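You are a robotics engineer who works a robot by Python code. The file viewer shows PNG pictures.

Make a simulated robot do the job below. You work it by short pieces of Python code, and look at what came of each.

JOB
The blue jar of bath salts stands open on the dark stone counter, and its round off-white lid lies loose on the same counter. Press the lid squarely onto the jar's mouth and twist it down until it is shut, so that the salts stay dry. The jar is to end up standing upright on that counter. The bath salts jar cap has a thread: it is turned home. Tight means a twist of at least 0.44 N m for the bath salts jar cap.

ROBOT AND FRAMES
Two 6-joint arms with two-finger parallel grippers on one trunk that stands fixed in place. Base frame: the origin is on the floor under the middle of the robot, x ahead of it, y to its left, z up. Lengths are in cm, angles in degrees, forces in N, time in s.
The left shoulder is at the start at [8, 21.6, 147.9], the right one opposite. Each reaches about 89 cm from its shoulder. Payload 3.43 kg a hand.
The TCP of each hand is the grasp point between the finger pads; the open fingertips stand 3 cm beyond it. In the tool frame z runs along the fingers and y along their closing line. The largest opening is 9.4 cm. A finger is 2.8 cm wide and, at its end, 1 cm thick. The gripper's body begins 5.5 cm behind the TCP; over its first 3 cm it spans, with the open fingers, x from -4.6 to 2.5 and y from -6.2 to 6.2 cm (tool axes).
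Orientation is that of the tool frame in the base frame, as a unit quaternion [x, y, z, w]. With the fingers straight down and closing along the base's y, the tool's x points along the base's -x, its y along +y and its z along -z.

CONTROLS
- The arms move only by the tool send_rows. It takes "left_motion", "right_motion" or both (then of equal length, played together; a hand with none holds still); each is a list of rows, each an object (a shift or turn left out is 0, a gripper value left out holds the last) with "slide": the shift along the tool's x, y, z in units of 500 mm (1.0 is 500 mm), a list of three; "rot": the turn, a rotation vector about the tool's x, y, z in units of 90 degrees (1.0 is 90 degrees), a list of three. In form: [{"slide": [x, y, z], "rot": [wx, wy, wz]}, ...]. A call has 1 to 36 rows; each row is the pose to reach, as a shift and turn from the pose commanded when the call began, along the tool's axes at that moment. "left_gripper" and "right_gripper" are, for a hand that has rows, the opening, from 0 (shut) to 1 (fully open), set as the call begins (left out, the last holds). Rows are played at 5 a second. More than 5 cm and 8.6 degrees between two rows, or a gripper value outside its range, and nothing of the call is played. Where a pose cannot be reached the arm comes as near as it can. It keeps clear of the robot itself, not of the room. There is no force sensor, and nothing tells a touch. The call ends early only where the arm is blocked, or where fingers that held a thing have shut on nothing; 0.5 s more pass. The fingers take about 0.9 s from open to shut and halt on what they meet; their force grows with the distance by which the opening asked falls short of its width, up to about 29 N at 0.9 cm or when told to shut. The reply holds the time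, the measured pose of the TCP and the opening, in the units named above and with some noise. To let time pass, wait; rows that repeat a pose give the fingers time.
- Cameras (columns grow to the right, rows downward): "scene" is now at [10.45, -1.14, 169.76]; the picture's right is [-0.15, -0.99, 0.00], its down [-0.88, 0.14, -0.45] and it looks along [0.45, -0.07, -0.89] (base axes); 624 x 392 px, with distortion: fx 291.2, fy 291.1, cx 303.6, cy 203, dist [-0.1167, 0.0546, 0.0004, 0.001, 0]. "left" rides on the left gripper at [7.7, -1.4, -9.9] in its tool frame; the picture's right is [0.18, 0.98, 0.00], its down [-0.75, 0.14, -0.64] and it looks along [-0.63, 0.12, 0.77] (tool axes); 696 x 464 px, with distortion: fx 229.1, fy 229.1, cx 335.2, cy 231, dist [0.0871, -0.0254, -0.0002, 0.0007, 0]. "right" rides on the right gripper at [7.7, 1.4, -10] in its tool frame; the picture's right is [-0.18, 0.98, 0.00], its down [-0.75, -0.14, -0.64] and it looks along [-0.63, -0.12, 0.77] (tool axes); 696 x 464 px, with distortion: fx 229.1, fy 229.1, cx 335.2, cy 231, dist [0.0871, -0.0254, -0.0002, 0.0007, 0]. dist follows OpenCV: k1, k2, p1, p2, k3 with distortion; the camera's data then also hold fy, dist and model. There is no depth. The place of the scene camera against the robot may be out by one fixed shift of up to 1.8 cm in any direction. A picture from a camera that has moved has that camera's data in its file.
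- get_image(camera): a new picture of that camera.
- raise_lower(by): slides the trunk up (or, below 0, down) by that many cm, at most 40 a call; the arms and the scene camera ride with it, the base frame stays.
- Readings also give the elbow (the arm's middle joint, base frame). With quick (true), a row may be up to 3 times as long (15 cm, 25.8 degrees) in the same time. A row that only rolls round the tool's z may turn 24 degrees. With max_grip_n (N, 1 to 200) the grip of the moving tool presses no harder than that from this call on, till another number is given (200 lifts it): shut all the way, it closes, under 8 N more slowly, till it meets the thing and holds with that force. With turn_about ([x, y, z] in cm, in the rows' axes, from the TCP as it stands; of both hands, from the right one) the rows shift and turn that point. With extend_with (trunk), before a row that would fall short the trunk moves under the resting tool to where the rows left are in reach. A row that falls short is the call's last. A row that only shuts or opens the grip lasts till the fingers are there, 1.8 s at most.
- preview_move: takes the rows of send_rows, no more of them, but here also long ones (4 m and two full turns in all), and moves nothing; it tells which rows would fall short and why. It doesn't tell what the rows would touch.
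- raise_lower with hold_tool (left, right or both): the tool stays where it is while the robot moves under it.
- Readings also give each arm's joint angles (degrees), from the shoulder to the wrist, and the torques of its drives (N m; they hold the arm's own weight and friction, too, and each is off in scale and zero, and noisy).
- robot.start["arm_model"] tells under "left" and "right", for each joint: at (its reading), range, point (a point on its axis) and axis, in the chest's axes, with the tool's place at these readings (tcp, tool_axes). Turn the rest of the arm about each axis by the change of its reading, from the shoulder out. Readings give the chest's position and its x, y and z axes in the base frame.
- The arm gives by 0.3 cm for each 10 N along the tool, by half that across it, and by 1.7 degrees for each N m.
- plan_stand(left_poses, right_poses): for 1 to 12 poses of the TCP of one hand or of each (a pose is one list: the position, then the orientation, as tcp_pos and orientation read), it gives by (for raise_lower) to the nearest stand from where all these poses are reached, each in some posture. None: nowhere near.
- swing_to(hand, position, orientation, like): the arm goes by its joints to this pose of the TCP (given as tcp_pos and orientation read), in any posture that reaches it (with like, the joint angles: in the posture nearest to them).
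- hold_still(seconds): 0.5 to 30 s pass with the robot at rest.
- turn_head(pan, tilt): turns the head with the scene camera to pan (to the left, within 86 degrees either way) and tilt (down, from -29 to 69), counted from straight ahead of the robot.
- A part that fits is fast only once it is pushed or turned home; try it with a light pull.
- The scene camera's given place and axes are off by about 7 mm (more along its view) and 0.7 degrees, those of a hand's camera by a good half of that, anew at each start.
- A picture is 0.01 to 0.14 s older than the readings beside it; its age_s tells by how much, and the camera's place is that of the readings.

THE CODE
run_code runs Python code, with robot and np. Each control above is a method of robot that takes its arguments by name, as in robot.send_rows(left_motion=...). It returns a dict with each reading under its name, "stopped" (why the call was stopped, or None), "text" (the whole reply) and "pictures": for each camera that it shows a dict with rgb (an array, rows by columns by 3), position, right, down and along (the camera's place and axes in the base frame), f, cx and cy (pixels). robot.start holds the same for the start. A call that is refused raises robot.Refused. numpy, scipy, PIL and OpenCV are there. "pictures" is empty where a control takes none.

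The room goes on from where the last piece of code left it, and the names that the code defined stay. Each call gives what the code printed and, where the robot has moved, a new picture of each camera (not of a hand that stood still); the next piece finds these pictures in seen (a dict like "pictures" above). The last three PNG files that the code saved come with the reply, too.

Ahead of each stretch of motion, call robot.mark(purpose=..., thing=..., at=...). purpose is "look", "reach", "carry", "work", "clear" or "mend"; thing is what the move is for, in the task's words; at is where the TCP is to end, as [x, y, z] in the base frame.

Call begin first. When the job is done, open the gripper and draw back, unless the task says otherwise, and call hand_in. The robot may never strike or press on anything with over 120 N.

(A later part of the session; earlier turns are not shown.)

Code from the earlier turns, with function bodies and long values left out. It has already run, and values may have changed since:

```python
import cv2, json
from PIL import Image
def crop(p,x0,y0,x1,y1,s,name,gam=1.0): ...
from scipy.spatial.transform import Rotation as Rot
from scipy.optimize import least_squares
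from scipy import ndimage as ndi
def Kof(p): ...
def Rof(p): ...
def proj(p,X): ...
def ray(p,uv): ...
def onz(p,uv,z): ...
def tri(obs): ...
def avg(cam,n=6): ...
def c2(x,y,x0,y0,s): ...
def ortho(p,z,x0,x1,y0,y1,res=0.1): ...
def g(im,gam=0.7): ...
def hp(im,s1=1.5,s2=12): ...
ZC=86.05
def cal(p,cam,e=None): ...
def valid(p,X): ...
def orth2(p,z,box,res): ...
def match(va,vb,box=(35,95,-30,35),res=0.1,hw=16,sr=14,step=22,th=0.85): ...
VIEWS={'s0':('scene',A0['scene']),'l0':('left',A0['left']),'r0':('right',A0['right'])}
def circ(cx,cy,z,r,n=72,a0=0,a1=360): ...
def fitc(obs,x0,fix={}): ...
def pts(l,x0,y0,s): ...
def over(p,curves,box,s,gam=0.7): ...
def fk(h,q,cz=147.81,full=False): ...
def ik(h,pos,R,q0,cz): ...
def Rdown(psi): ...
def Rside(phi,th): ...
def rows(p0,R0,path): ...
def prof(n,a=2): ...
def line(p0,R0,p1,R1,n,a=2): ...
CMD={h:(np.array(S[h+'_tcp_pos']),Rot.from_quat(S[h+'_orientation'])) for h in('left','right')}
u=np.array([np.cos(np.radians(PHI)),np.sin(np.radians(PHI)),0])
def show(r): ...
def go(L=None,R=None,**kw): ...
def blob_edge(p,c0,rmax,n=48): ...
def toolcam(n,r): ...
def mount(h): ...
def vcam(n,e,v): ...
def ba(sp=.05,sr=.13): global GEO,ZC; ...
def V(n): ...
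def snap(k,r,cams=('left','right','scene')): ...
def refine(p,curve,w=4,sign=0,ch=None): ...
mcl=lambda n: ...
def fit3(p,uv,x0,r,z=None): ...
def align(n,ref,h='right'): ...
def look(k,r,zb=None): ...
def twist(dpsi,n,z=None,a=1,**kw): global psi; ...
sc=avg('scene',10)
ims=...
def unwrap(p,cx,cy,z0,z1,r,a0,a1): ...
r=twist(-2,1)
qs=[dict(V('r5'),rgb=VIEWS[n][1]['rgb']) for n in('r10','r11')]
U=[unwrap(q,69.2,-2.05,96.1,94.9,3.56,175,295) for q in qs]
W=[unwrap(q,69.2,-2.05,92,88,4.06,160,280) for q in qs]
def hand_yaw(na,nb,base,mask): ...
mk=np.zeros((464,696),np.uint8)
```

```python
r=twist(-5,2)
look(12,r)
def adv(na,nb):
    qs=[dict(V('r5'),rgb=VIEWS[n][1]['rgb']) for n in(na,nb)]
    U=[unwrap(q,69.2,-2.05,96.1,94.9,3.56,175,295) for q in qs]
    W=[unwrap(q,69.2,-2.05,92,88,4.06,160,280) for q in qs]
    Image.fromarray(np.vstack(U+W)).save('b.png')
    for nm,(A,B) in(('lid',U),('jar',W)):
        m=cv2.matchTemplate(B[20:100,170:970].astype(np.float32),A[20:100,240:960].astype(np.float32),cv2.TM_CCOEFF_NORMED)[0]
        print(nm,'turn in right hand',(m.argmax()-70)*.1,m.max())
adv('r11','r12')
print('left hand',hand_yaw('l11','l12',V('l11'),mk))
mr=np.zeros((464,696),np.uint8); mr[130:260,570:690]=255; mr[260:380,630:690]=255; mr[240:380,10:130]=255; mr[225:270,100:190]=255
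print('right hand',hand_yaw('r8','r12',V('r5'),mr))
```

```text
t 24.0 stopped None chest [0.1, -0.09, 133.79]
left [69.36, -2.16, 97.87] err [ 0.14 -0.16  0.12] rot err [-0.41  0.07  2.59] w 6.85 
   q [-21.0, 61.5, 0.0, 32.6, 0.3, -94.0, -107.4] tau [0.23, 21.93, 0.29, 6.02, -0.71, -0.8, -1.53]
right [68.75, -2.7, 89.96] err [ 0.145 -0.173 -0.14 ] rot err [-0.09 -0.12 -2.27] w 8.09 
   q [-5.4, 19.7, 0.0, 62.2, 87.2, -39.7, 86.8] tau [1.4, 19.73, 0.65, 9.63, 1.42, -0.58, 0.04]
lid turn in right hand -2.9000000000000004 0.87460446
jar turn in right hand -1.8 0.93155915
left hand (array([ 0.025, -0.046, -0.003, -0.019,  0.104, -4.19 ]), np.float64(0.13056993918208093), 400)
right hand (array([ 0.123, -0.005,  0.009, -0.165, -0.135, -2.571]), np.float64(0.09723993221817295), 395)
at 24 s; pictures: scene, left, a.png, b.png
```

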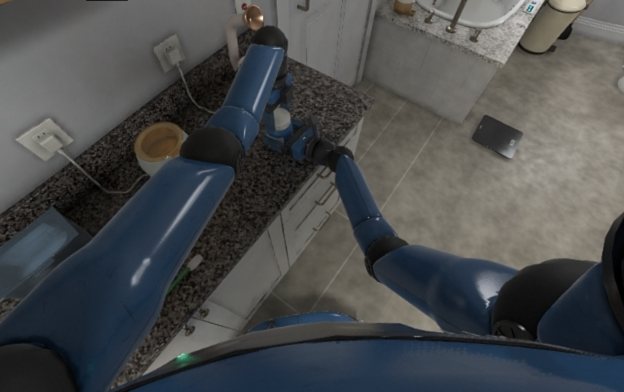

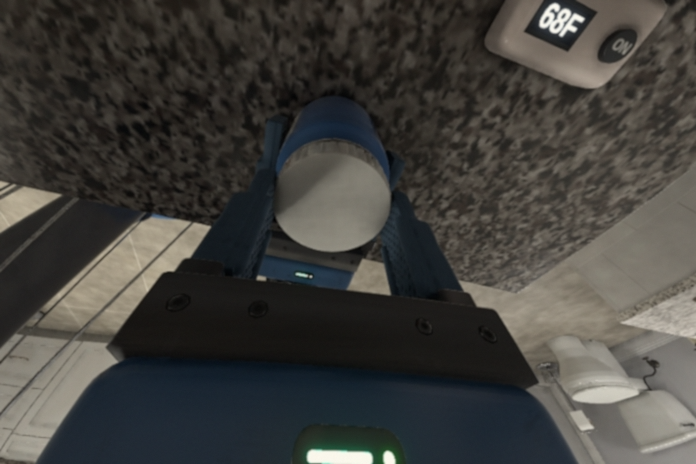

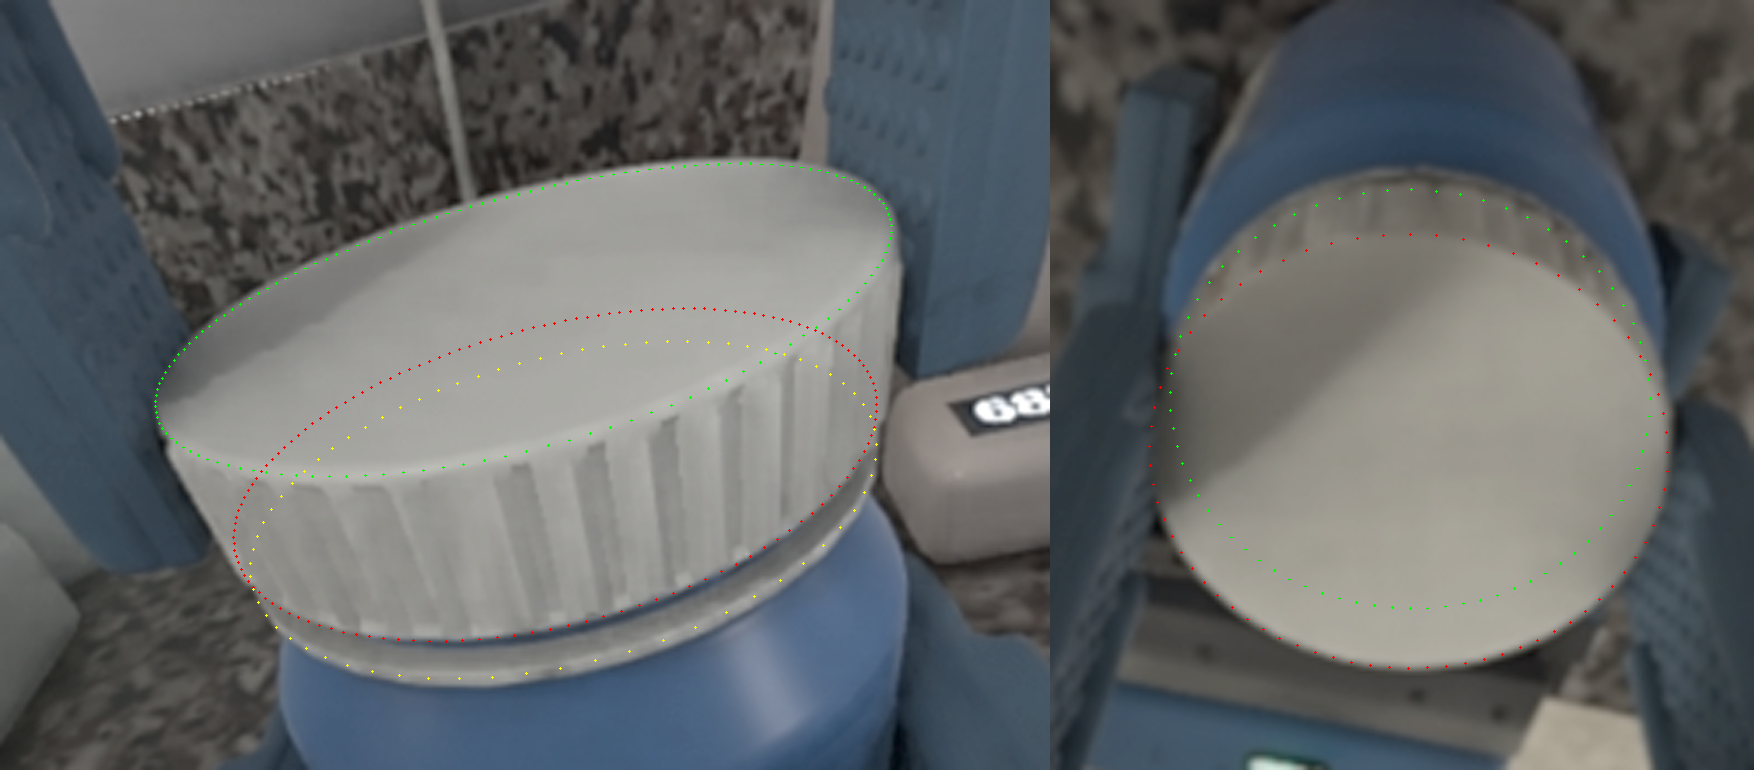

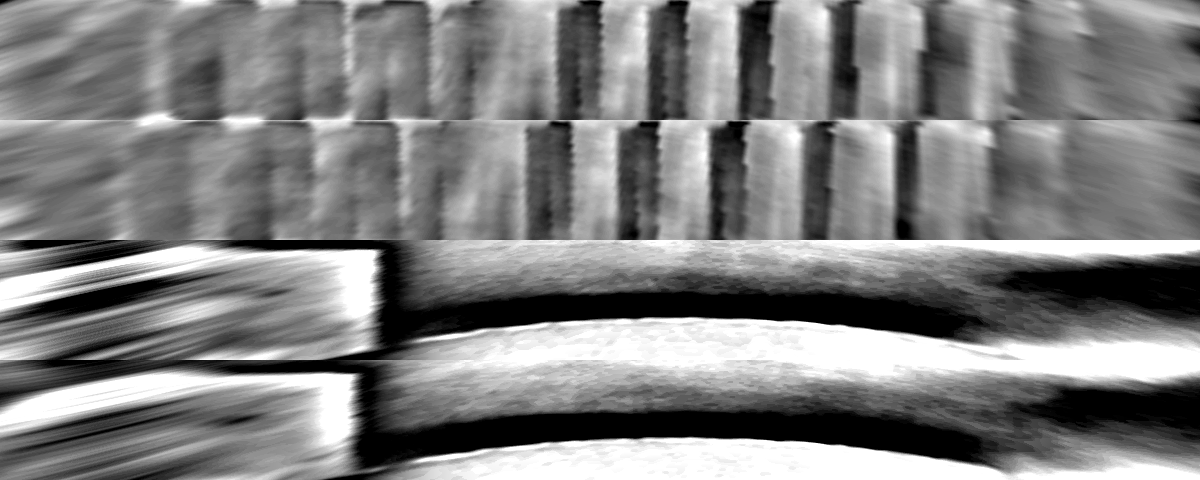

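```python
pl,Rl=CMD['left']; pr_,Rr=CMD['right']
upL=pl+[0,0,8.5]; bkR=pr_-10.5*u+[0,0,2.0]
sL=np.r_[prof(12,2)]
pathL=[(pl+s*(upL-pl),Rl) for s in sL]
pathR=[(pr_,Rr)]*4+line(pr_,Rr,bkR,Rr,8)
t=robot.preview_move(left_motion=rows(*CMD['left'],pathL),right_motion=rows(*CMD['right'],pathR))['text']; print(t)
if 'every row is in reach' in t:
    robot.mark(purpose='clear',thing='the shut jar of bath salts and its lid',at=[float(v) for v in upL])
    r=go([CMD['left']],left_gripper=1.0)
    if r['left_gripper_width']>8.5 and not r['stopped']:
        r=go(pathL,pathR,right_gripper=1.0)
        snap(13,r)
        cs=[circ(69.17,-2.05,96.2,3.5),circ(69.17,-2.05,94.75,3.53),circ(69.17,-2.05,ZC+.5,4.0)]
        Image.fromarray(np.hstack([over(V('r13'),cs,(240,0,450,250),4),over(V('l13'),cs[:1],(230,50,440,300),4)])).save('a.png')
        Image.fromarray(np.hstack([over(V(n),[],(120,0,380,300),3) for n in('s2','s13')])).save('b.png')
```

```text
every row is in reach
t 24.9 stopped None chest [0.09, -0.08, 133.79]
left [69.3, -2.02, 97.63] err [ 0.08 -0.02 -0.12] rot err [0.1  0.05 0.03] w 9.41 
   q [-21.1, 61.5, 0.0, 32.5, -0.2, -93.9, -109.8] tau [-0.01, 25.62, 0.29, 7.22, -0.16, -0.05, -0.09]
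right [68.74, -2.7, 90.0] err [ 0.135 -0.173 -0.1  ] rot err [-0.08  0.22  0.  ] w 8.09 
   q [-4.6, 20.9, 0.0, 60.5, 87.4, -43.1, 86.1] tau [0.95, 18.35, 1.16, 8.59, 1.12, 0.07, 0.14]
t 27.6 stopped None chest [0.07, -0.09, 133.79]
left [69.21, -1.97, 106.2] err [-0.01  0.03 -0.05] rot err [ 0.05 -0.1   0.03] w 9.41 
   q [-21.1, 63.5, 0.0, 43.7, -0.2, -107.2, -109.8] tau [0.3, 25.55, 0.34, 7.06, -0.11, 0.02, -0.06]
right [61.6, -10.63, 91.93] err [ 0.02 -0.3  -0.17] rot err [-0.05  0.15  0.04] w 9.39 
   q [5.9, 7.6, 0.0, 82.8, 79.7, -54.5, 96.4] tau [1.03, 13.92, 1.27, 7.5, 1.34, 0.29, 0.05]
at 28 s; pictures: scene, right, left, a.png, b.png
```

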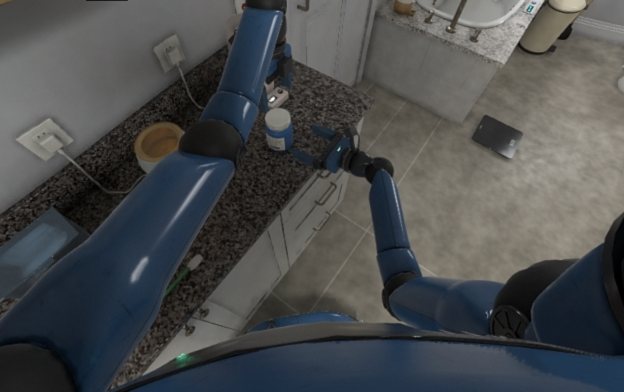

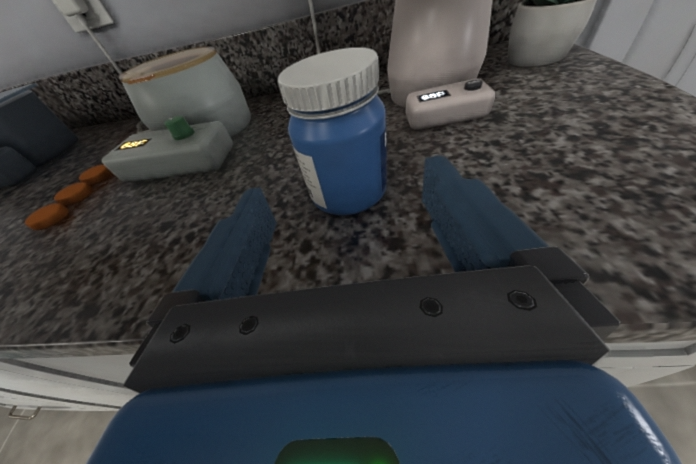

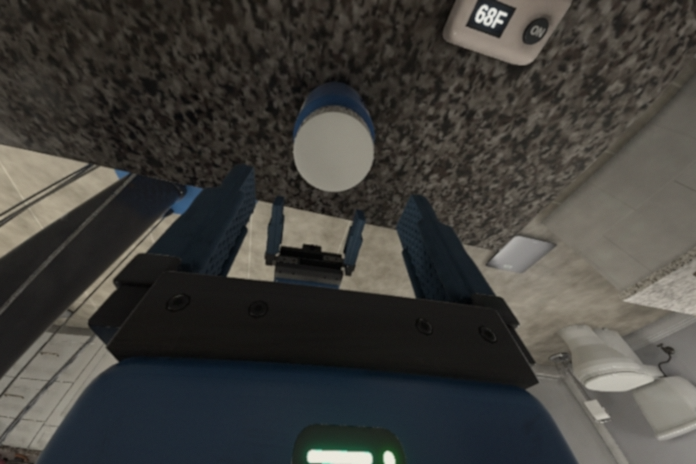

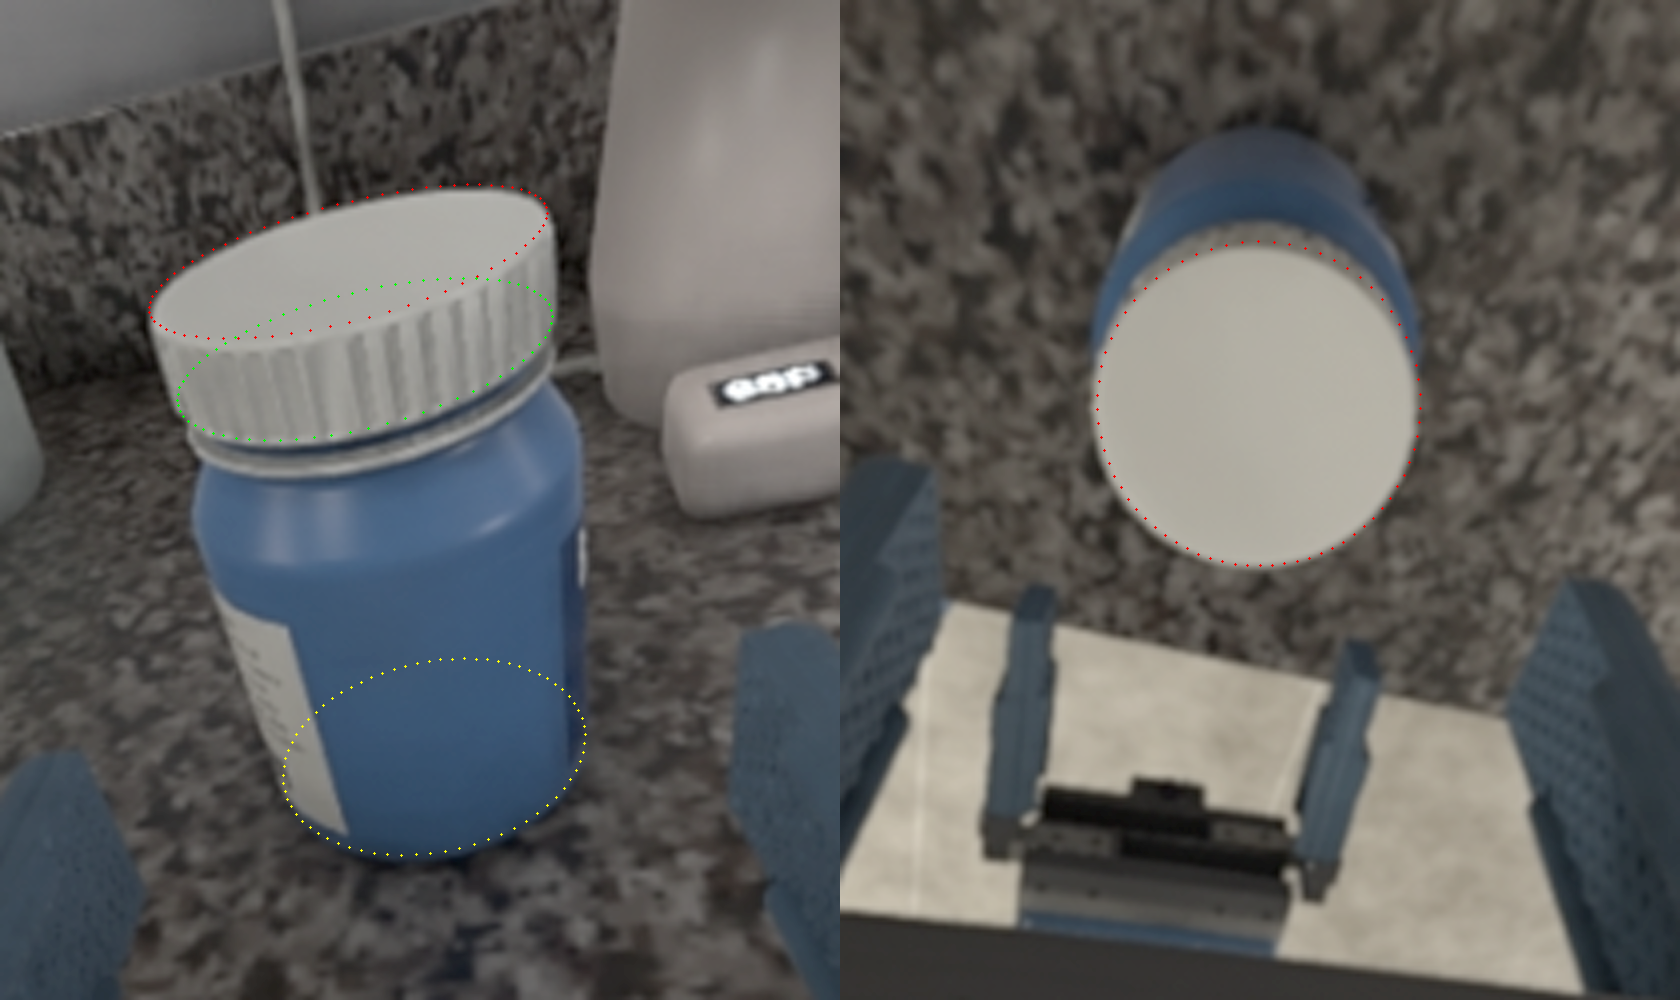

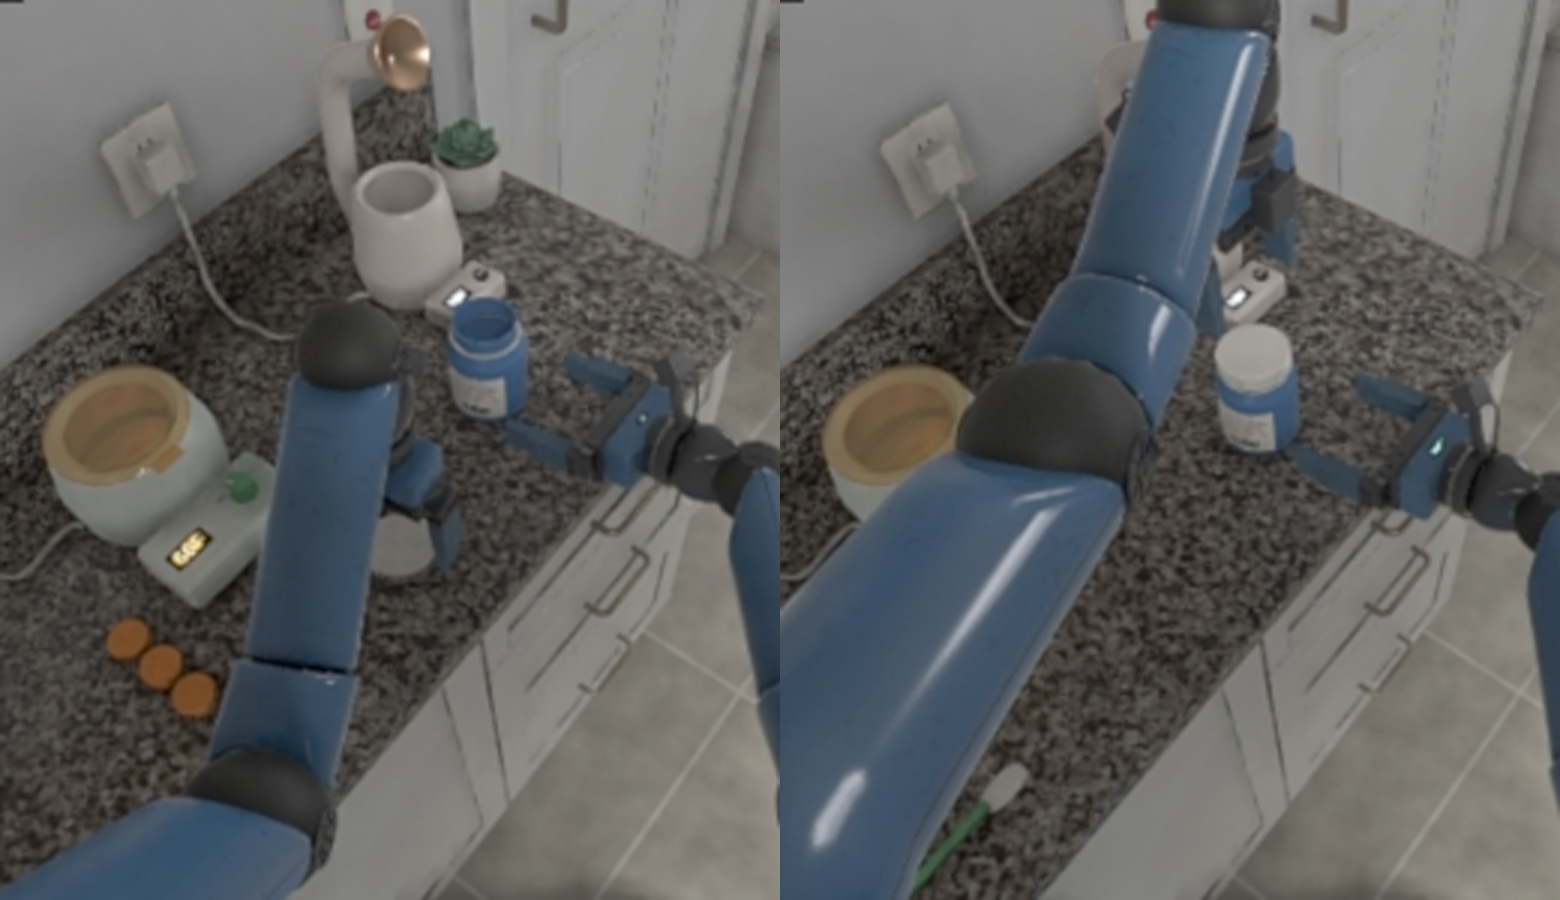

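Request:
hand_in()

```text
Handed in.
```

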